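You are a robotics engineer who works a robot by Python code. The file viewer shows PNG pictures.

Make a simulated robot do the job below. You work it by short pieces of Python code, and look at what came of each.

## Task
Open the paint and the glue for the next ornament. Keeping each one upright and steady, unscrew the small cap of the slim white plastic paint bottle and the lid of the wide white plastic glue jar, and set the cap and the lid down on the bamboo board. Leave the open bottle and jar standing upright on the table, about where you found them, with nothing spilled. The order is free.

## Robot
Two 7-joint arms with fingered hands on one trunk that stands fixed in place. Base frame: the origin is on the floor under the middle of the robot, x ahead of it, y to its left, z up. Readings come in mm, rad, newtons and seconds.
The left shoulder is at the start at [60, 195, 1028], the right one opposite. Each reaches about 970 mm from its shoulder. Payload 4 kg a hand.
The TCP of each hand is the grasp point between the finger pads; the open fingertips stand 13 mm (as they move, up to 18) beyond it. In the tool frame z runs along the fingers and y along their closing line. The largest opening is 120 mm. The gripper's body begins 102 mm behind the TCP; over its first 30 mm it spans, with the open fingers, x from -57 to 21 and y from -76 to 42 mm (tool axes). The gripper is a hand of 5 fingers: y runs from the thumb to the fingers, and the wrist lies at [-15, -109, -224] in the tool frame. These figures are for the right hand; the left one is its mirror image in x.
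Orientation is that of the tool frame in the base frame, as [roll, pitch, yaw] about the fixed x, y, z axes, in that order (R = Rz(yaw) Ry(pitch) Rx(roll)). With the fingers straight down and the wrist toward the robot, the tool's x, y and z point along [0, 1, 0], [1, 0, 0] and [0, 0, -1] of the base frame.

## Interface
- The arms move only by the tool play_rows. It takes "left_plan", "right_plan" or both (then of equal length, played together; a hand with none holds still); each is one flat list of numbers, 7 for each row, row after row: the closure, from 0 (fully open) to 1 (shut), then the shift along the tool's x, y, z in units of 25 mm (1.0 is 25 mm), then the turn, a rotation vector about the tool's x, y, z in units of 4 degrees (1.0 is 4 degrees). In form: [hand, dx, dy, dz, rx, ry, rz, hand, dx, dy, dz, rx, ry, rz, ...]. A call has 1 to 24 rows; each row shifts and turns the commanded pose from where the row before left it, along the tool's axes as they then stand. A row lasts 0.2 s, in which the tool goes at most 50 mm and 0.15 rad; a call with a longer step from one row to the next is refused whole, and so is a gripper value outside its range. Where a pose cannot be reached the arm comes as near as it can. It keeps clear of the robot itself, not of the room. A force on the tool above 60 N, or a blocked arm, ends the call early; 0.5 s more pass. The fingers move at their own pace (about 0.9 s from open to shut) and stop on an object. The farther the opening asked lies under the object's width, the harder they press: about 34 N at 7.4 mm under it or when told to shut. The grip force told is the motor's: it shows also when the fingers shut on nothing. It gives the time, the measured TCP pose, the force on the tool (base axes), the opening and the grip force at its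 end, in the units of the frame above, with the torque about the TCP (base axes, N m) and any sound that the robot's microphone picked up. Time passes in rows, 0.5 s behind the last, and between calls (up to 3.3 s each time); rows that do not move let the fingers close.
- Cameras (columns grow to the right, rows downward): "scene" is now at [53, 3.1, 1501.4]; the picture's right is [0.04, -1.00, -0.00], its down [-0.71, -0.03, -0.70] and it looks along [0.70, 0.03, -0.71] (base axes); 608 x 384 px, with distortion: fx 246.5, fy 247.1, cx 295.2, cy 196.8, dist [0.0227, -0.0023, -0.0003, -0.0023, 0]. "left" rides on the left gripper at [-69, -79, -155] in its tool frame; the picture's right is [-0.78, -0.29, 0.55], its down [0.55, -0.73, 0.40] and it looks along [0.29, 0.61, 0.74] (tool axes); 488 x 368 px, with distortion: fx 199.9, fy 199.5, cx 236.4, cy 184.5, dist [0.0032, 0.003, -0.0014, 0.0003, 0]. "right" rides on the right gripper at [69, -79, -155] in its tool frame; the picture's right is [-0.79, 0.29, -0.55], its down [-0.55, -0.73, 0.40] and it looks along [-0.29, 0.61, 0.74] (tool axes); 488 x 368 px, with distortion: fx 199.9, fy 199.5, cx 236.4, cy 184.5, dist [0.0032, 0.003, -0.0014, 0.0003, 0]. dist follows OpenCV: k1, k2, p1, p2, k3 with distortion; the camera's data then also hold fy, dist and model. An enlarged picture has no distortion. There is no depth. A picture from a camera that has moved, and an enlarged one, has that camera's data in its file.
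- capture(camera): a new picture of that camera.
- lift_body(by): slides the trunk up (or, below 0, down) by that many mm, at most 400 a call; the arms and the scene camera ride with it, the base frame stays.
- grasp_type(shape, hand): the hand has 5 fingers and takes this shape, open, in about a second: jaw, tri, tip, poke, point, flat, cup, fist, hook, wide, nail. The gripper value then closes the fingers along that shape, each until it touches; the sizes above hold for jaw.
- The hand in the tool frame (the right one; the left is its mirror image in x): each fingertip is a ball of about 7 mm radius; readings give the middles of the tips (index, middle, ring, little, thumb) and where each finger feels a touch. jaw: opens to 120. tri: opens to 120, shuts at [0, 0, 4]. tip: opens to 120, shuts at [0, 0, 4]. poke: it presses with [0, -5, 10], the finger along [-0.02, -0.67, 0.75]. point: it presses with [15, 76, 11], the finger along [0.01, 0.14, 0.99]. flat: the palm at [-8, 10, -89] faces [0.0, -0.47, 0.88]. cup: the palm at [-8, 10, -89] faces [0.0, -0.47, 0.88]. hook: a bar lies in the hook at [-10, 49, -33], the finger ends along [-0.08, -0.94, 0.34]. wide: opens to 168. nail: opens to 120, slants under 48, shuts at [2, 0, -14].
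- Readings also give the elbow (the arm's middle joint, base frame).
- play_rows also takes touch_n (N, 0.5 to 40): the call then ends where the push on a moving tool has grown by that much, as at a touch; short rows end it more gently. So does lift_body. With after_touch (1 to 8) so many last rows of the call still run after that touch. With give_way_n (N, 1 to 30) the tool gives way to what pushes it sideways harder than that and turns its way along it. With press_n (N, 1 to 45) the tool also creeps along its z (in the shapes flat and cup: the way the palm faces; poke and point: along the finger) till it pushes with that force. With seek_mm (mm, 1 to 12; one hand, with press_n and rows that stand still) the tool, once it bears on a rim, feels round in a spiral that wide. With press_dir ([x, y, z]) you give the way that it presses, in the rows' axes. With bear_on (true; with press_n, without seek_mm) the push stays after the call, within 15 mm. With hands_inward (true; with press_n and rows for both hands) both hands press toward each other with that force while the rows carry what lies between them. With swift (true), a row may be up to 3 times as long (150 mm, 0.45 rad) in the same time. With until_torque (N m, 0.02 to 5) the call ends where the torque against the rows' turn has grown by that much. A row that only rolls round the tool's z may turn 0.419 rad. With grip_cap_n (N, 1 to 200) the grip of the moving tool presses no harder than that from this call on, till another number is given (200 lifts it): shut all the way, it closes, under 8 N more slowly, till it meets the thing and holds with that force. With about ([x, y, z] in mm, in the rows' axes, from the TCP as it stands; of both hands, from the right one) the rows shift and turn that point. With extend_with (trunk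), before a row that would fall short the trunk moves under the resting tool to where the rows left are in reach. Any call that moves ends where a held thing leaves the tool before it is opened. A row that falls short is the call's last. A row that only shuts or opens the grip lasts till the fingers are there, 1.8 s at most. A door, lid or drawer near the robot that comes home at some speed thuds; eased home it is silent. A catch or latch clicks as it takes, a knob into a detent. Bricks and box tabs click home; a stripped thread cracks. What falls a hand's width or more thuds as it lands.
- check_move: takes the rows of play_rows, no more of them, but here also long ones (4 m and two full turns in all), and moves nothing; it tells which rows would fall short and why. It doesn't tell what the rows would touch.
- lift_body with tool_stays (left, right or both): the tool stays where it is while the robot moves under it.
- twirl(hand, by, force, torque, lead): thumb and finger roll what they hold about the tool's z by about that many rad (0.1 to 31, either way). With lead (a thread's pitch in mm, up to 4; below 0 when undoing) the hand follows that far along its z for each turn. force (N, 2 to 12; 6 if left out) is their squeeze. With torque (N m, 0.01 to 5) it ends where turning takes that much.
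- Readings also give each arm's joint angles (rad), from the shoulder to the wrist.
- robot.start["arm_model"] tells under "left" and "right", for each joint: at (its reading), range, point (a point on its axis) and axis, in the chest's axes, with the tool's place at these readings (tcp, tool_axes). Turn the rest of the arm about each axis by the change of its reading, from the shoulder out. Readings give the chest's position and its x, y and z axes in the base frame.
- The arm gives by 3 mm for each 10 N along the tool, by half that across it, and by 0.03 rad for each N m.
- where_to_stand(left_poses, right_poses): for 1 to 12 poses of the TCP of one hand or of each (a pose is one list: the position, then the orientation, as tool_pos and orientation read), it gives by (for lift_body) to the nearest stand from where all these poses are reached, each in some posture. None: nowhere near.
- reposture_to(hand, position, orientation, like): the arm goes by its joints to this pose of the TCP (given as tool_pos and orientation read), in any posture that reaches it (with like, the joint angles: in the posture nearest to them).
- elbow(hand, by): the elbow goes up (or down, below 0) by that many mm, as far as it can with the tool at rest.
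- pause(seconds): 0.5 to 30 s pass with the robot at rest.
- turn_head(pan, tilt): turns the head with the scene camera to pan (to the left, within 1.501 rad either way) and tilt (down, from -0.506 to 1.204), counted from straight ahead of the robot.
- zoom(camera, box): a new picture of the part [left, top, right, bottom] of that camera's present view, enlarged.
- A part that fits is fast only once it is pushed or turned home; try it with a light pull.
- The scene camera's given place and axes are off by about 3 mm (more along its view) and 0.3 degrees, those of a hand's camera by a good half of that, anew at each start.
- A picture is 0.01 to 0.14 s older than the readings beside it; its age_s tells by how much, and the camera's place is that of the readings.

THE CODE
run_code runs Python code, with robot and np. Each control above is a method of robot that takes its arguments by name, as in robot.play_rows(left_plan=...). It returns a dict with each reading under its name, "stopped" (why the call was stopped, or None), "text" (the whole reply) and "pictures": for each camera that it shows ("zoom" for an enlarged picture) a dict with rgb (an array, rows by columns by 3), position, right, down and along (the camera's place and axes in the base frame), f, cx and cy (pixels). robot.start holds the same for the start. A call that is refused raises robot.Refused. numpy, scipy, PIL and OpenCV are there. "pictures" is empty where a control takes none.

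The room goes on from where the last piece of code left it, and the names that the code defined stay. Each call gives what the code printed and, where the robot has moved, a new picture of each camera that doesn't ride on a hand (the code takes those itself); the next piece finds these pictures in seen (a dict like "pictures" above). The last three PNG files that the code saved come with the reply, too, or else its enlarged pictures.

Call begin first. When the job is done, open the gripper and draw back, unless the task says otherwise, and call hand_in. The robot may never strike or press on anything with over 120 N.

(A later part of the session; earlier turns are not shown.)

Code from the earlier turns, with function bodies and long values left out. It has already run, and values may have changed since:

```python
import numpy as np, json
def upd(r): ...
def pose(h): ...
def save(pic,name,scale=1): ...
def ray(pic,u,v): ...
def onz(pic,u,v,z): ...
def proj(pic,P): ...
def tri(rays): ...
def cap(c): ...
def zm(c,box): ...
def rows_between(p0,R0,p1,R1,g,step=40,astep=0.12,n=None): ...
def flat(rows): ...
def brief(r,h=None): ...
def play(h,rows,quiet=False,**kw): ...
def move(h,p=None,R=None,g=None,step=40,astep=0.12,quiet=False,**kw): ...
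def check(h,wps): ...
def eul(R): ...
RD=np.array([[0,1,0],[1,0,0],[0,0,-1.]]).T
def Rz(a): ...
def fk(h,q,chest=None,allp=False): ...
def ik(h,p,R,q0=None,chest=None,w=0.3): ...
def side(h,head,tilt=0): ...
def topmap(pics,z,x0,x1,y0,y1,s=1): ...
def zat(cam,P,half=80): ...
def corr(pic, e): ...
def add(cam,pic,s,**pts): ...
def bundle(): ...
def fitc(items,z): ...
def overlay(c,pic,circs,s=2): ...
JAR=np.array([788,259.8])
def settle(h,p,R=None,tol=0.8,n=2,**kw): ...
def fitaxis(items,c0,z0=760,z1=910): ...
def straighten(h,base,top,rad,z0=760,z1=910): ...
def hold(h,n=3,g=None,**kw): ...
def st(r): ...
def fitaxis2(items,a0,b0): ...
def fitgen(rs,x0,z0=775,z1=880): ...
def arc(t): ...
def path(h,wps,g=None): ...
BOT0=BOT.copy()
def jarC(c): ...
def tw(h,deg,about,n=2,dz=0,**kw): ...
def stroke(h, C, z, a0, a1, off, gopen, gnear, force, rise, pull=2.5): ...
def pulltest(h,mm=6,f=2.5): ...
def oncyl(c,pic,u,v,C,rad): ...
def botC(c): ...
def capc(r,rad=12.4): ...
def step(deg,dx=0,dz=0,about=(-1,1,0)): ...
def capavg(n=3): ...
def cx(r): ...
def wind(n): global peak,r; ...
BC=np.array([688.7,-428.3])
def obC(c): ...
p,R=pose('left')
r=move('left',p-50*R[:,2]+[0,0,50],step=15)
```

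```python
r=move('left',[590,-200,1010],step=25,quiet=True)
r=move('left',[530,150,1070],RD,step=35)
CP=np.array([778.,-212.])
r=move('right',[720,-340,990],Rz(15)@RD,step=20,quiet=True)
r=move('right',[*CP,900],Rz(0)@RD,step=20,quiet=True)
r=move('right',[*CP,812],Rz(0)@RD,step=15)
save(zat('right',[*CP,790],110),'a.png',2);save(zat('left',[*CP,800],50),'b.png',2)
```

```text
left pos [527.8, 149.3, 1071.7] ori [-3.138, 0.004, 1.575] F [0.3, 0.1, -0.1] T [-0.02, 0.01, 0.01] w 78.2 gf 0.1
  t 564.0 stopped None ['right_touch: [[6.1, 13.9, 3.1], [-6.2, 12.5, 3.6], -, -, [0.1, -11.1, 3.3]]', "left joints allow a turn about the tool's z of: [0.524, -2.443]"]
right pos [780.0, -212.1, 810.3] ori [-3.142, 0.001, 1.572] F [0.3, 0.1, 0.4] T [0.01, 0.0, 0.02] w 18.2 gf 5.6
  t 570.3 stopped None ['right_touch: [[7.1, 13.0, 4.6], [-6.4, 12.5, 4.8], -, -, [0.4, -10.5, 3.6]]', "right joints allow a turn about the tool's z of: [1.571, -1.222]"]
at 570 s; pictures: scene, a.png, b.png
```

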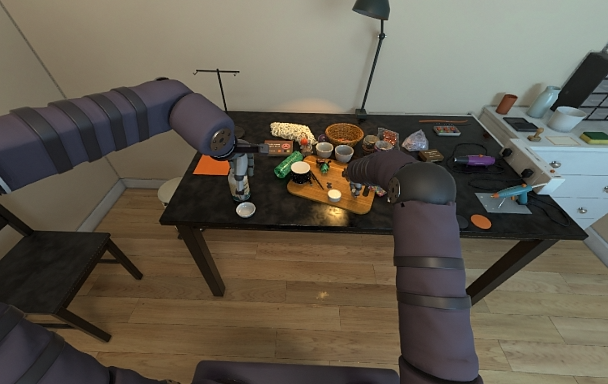

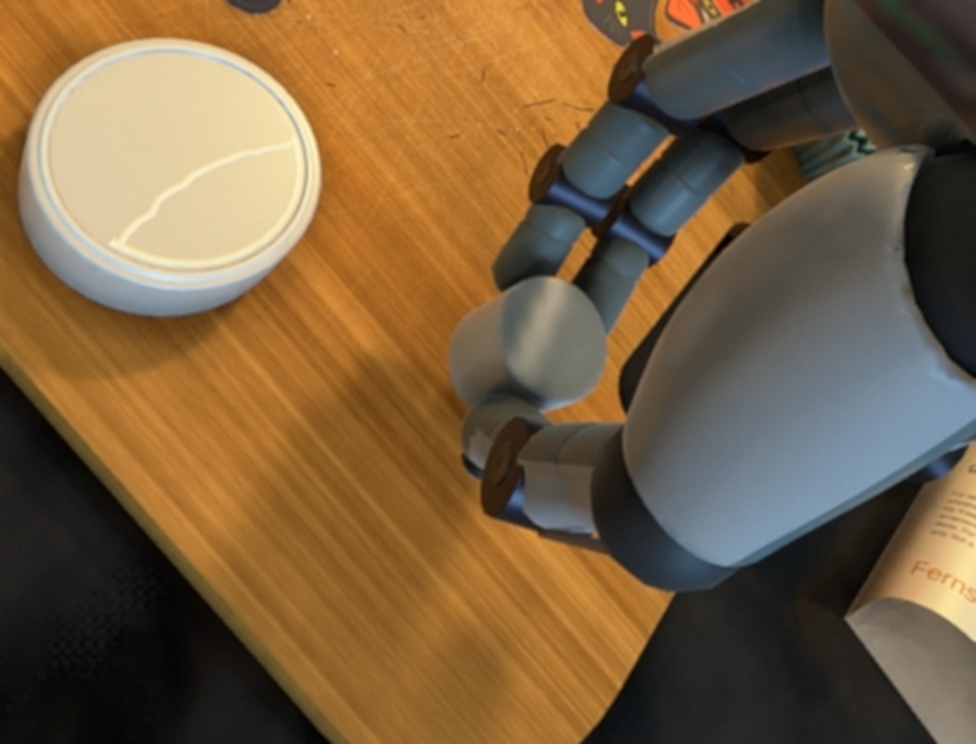

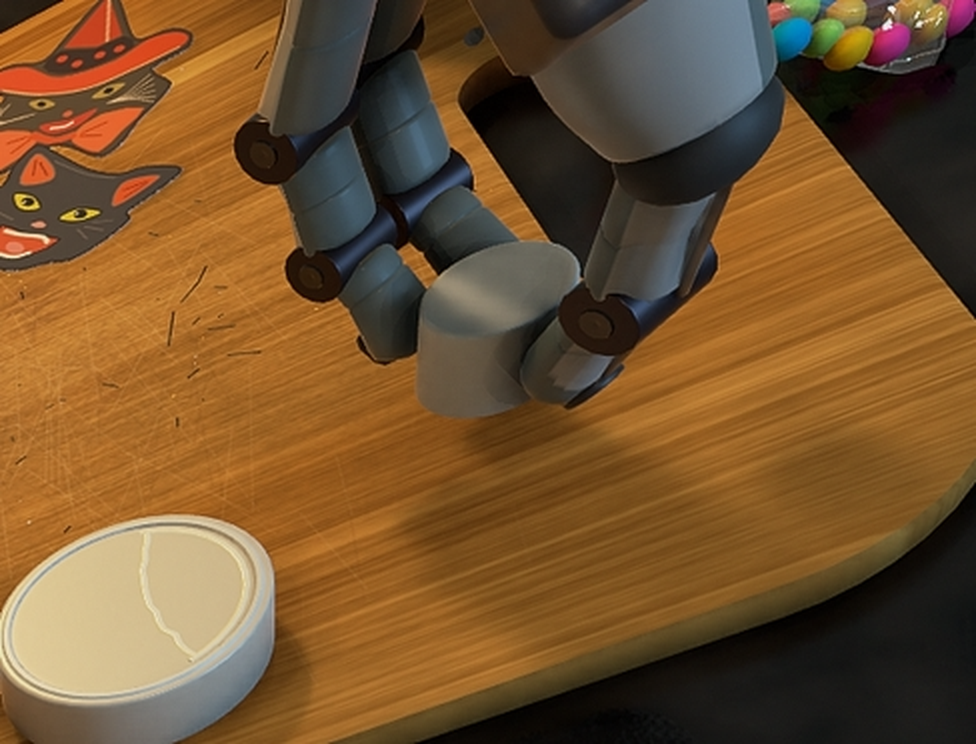

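```python
p,R=pose('right')
r=move('right',[p[0],p[1],796],step=5,touch_n=3,quiet=True)
if not r['stopped']:
    r=play('right',[[1,0,0,1.0/25,0,0,0]]*14,touch_n=3,quiet=True)
r=hold('right',3);st(r)
save(zat('left',[*CP,785],40),'b.png',2)
```

```text
right pos [779.8, -212.9, 787.6] ori [3.14, 0.001, 1.574] F [0.6, -0.7, 1.4] T [0.0, -0.01, 0.0] w 18.3 gf 6.3
  t 574.5 stopped stopped in row 13 (right hand): the force on the tool changed by as much as was asked; the commanded pose now lies on the row's line, as far along as the tool got ['right_touch: [[6.9, 12.9, 5.1], [-6.9, 11.5, 4.4], -, -, [0.4, -10.9, 4.2]]', "right joints allow a turn about the tool's z of: [1.571, -1.222]", "stopped in row 13 (right hand): the force on the tool changed by as much as was asked; the commanded pose now lies on the row's line, as far along as the tool got"]
t 575.2 
   left [527.5, 148.9, 1071.4] yaw 0.3 F [0.05, -0.1, 0.03] T [0.02, 0.01, 0.0] w 78.2 0.1 
   right [779.7, -212.9, 787.7] yaw 0.2 F [-0.3, -0.29, 1.17] T [-0.03, -0.02, 0.0] w 18.3 6.3 [[7.3, 13.4, 5.4], [-7.6, 12.2, 5.4], None, None, [-0.4, -10.8, 3.4]]
at 575 s; pictures: scene, b.png
```

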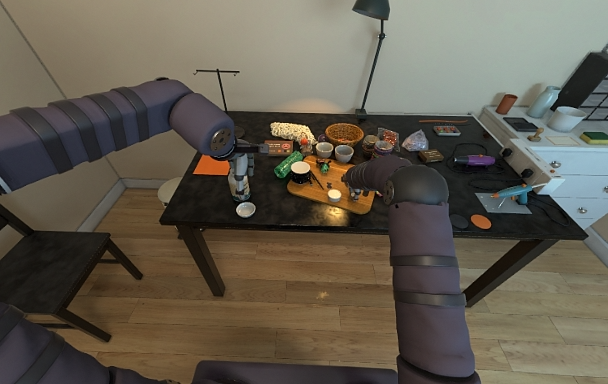

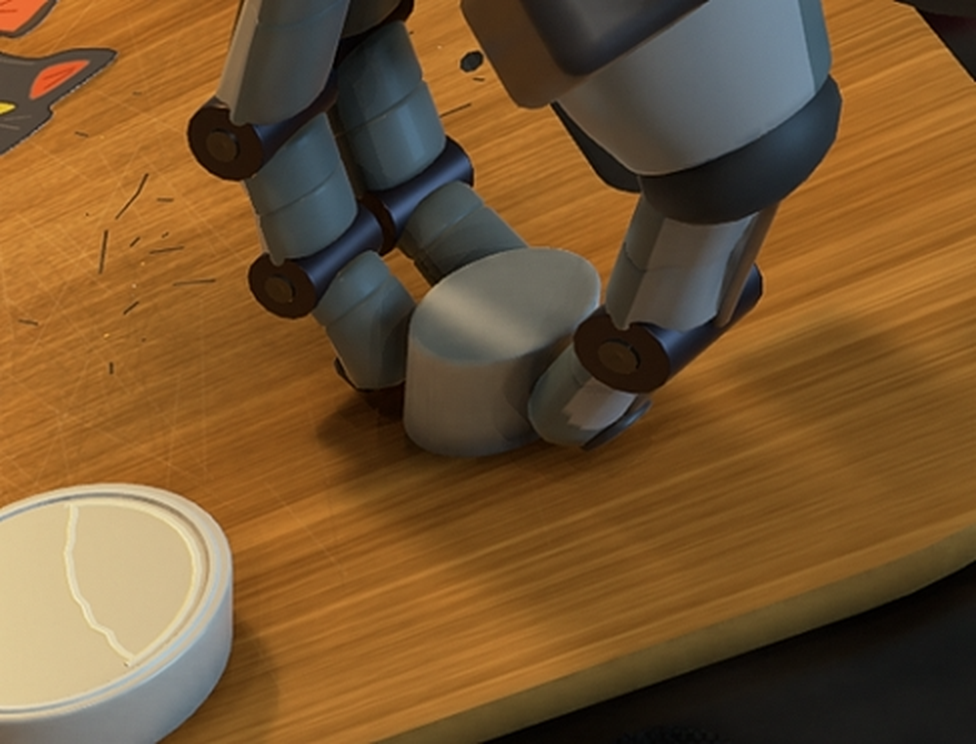

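```python
r=hold('right',2,1,grip_cap_n=2)
r=hold('right',1,0.76);r=hold('right',2,0.64);st(r)
p,R=pose('right')
r=move('right',p+[0,0,35],step=6,quiet=True)
r=move('right',[740,-215,920],step=20,quiet=True)
r=move('right',[560,-260,1060],step=30,quiet=True)
r=move('right',[480,-520,1100],g=0,quiet=True)
r=move('left',[480,400,1100],g=0,quiet=True)
r=upd(robot.pause(seconds=3));st(r)
overlay('scene',zm('scene',[190,158,291,222]),jarC(JAR),1.6).save('a.png')
overlay('scene',zm('scene',[370,168,471,232]),obC(BOT0),1.6).save('b.png')
save(zm('scene',[275,140,405,222]),'c.png',1.6)
```

```text
t 578.6 
   left [527.5, 148.8, 1071.4] yaw 0.3 F [-0.09, -0.11, -0.21] T [0.03, 0.01, -0.01] w 78.2 0.0 
   right [779.5, -212.7, 787.3] yaw 0.2 F [-0.24, -0.13, -0.12] T [0.0, -0.01, 0.02] w 40.6 0.0 
t 592.7 
   left [481.0, 398.2, 1100.2] yaw 0.2 F [0.24, -0.01, -0.11] T [-0.01, 0.02, 0.02] w 119.9 0.0 
   right [478.8, -518.8, 1096.3] yaw 0.2 F [0.07, 0.12, 0.06] T [-0.01, -0.02, -0.03] w 116.4 0.2
at 593 s; pictures: scene, a.png, b.png, c.png
```

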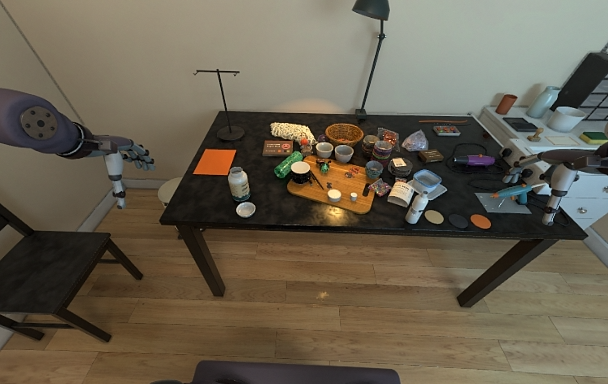

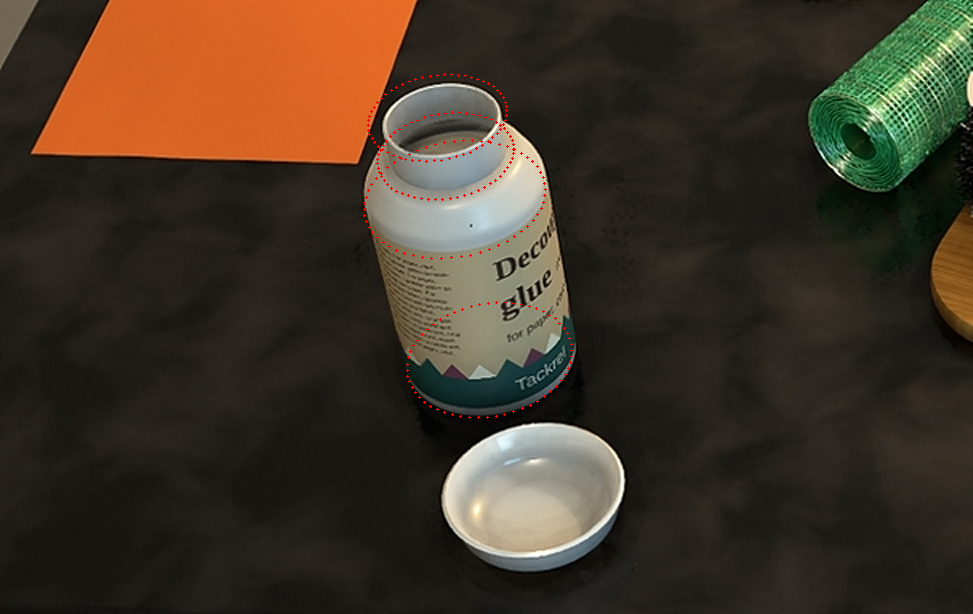

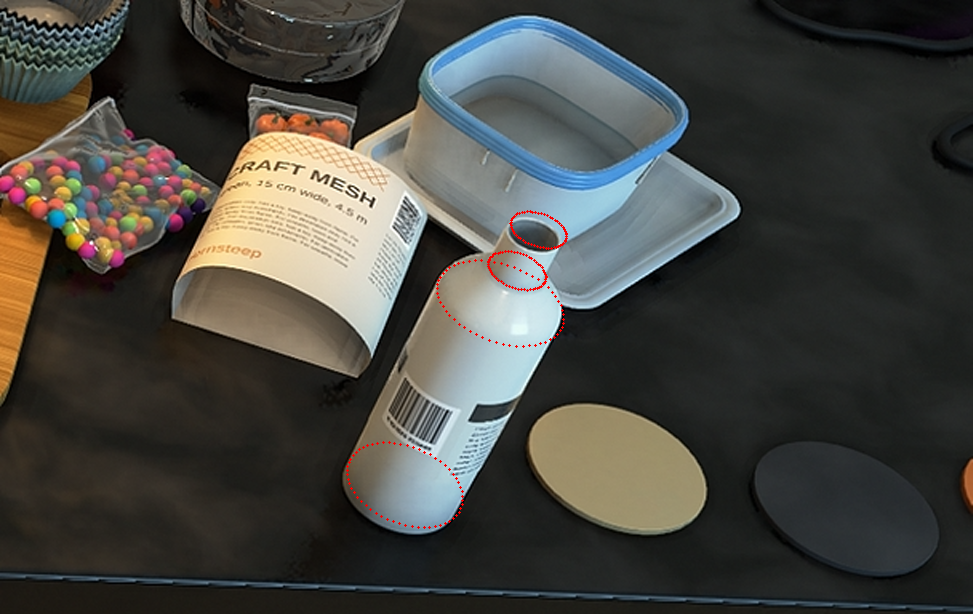

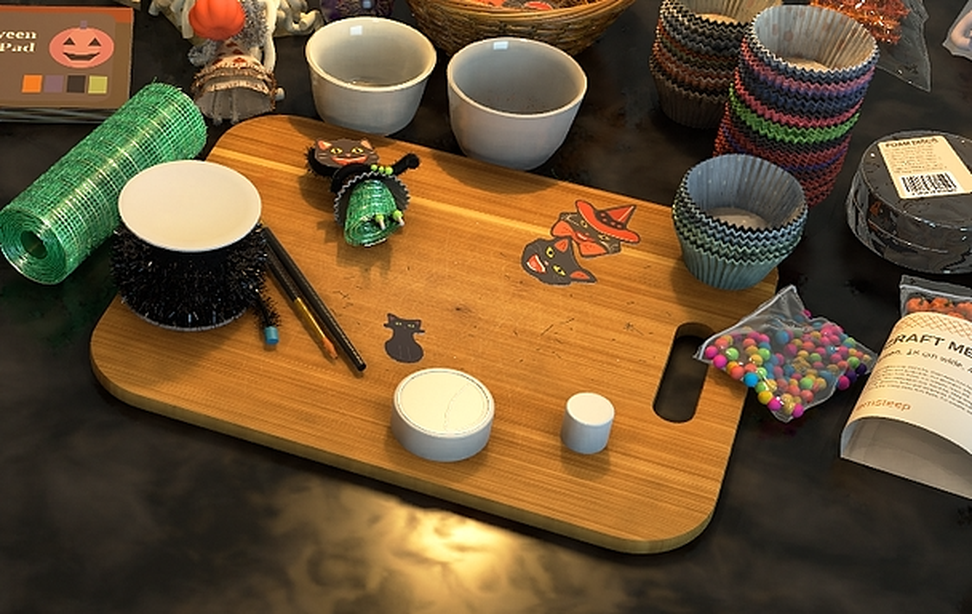

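Request:
hand_in()

```text
Handed in.
```

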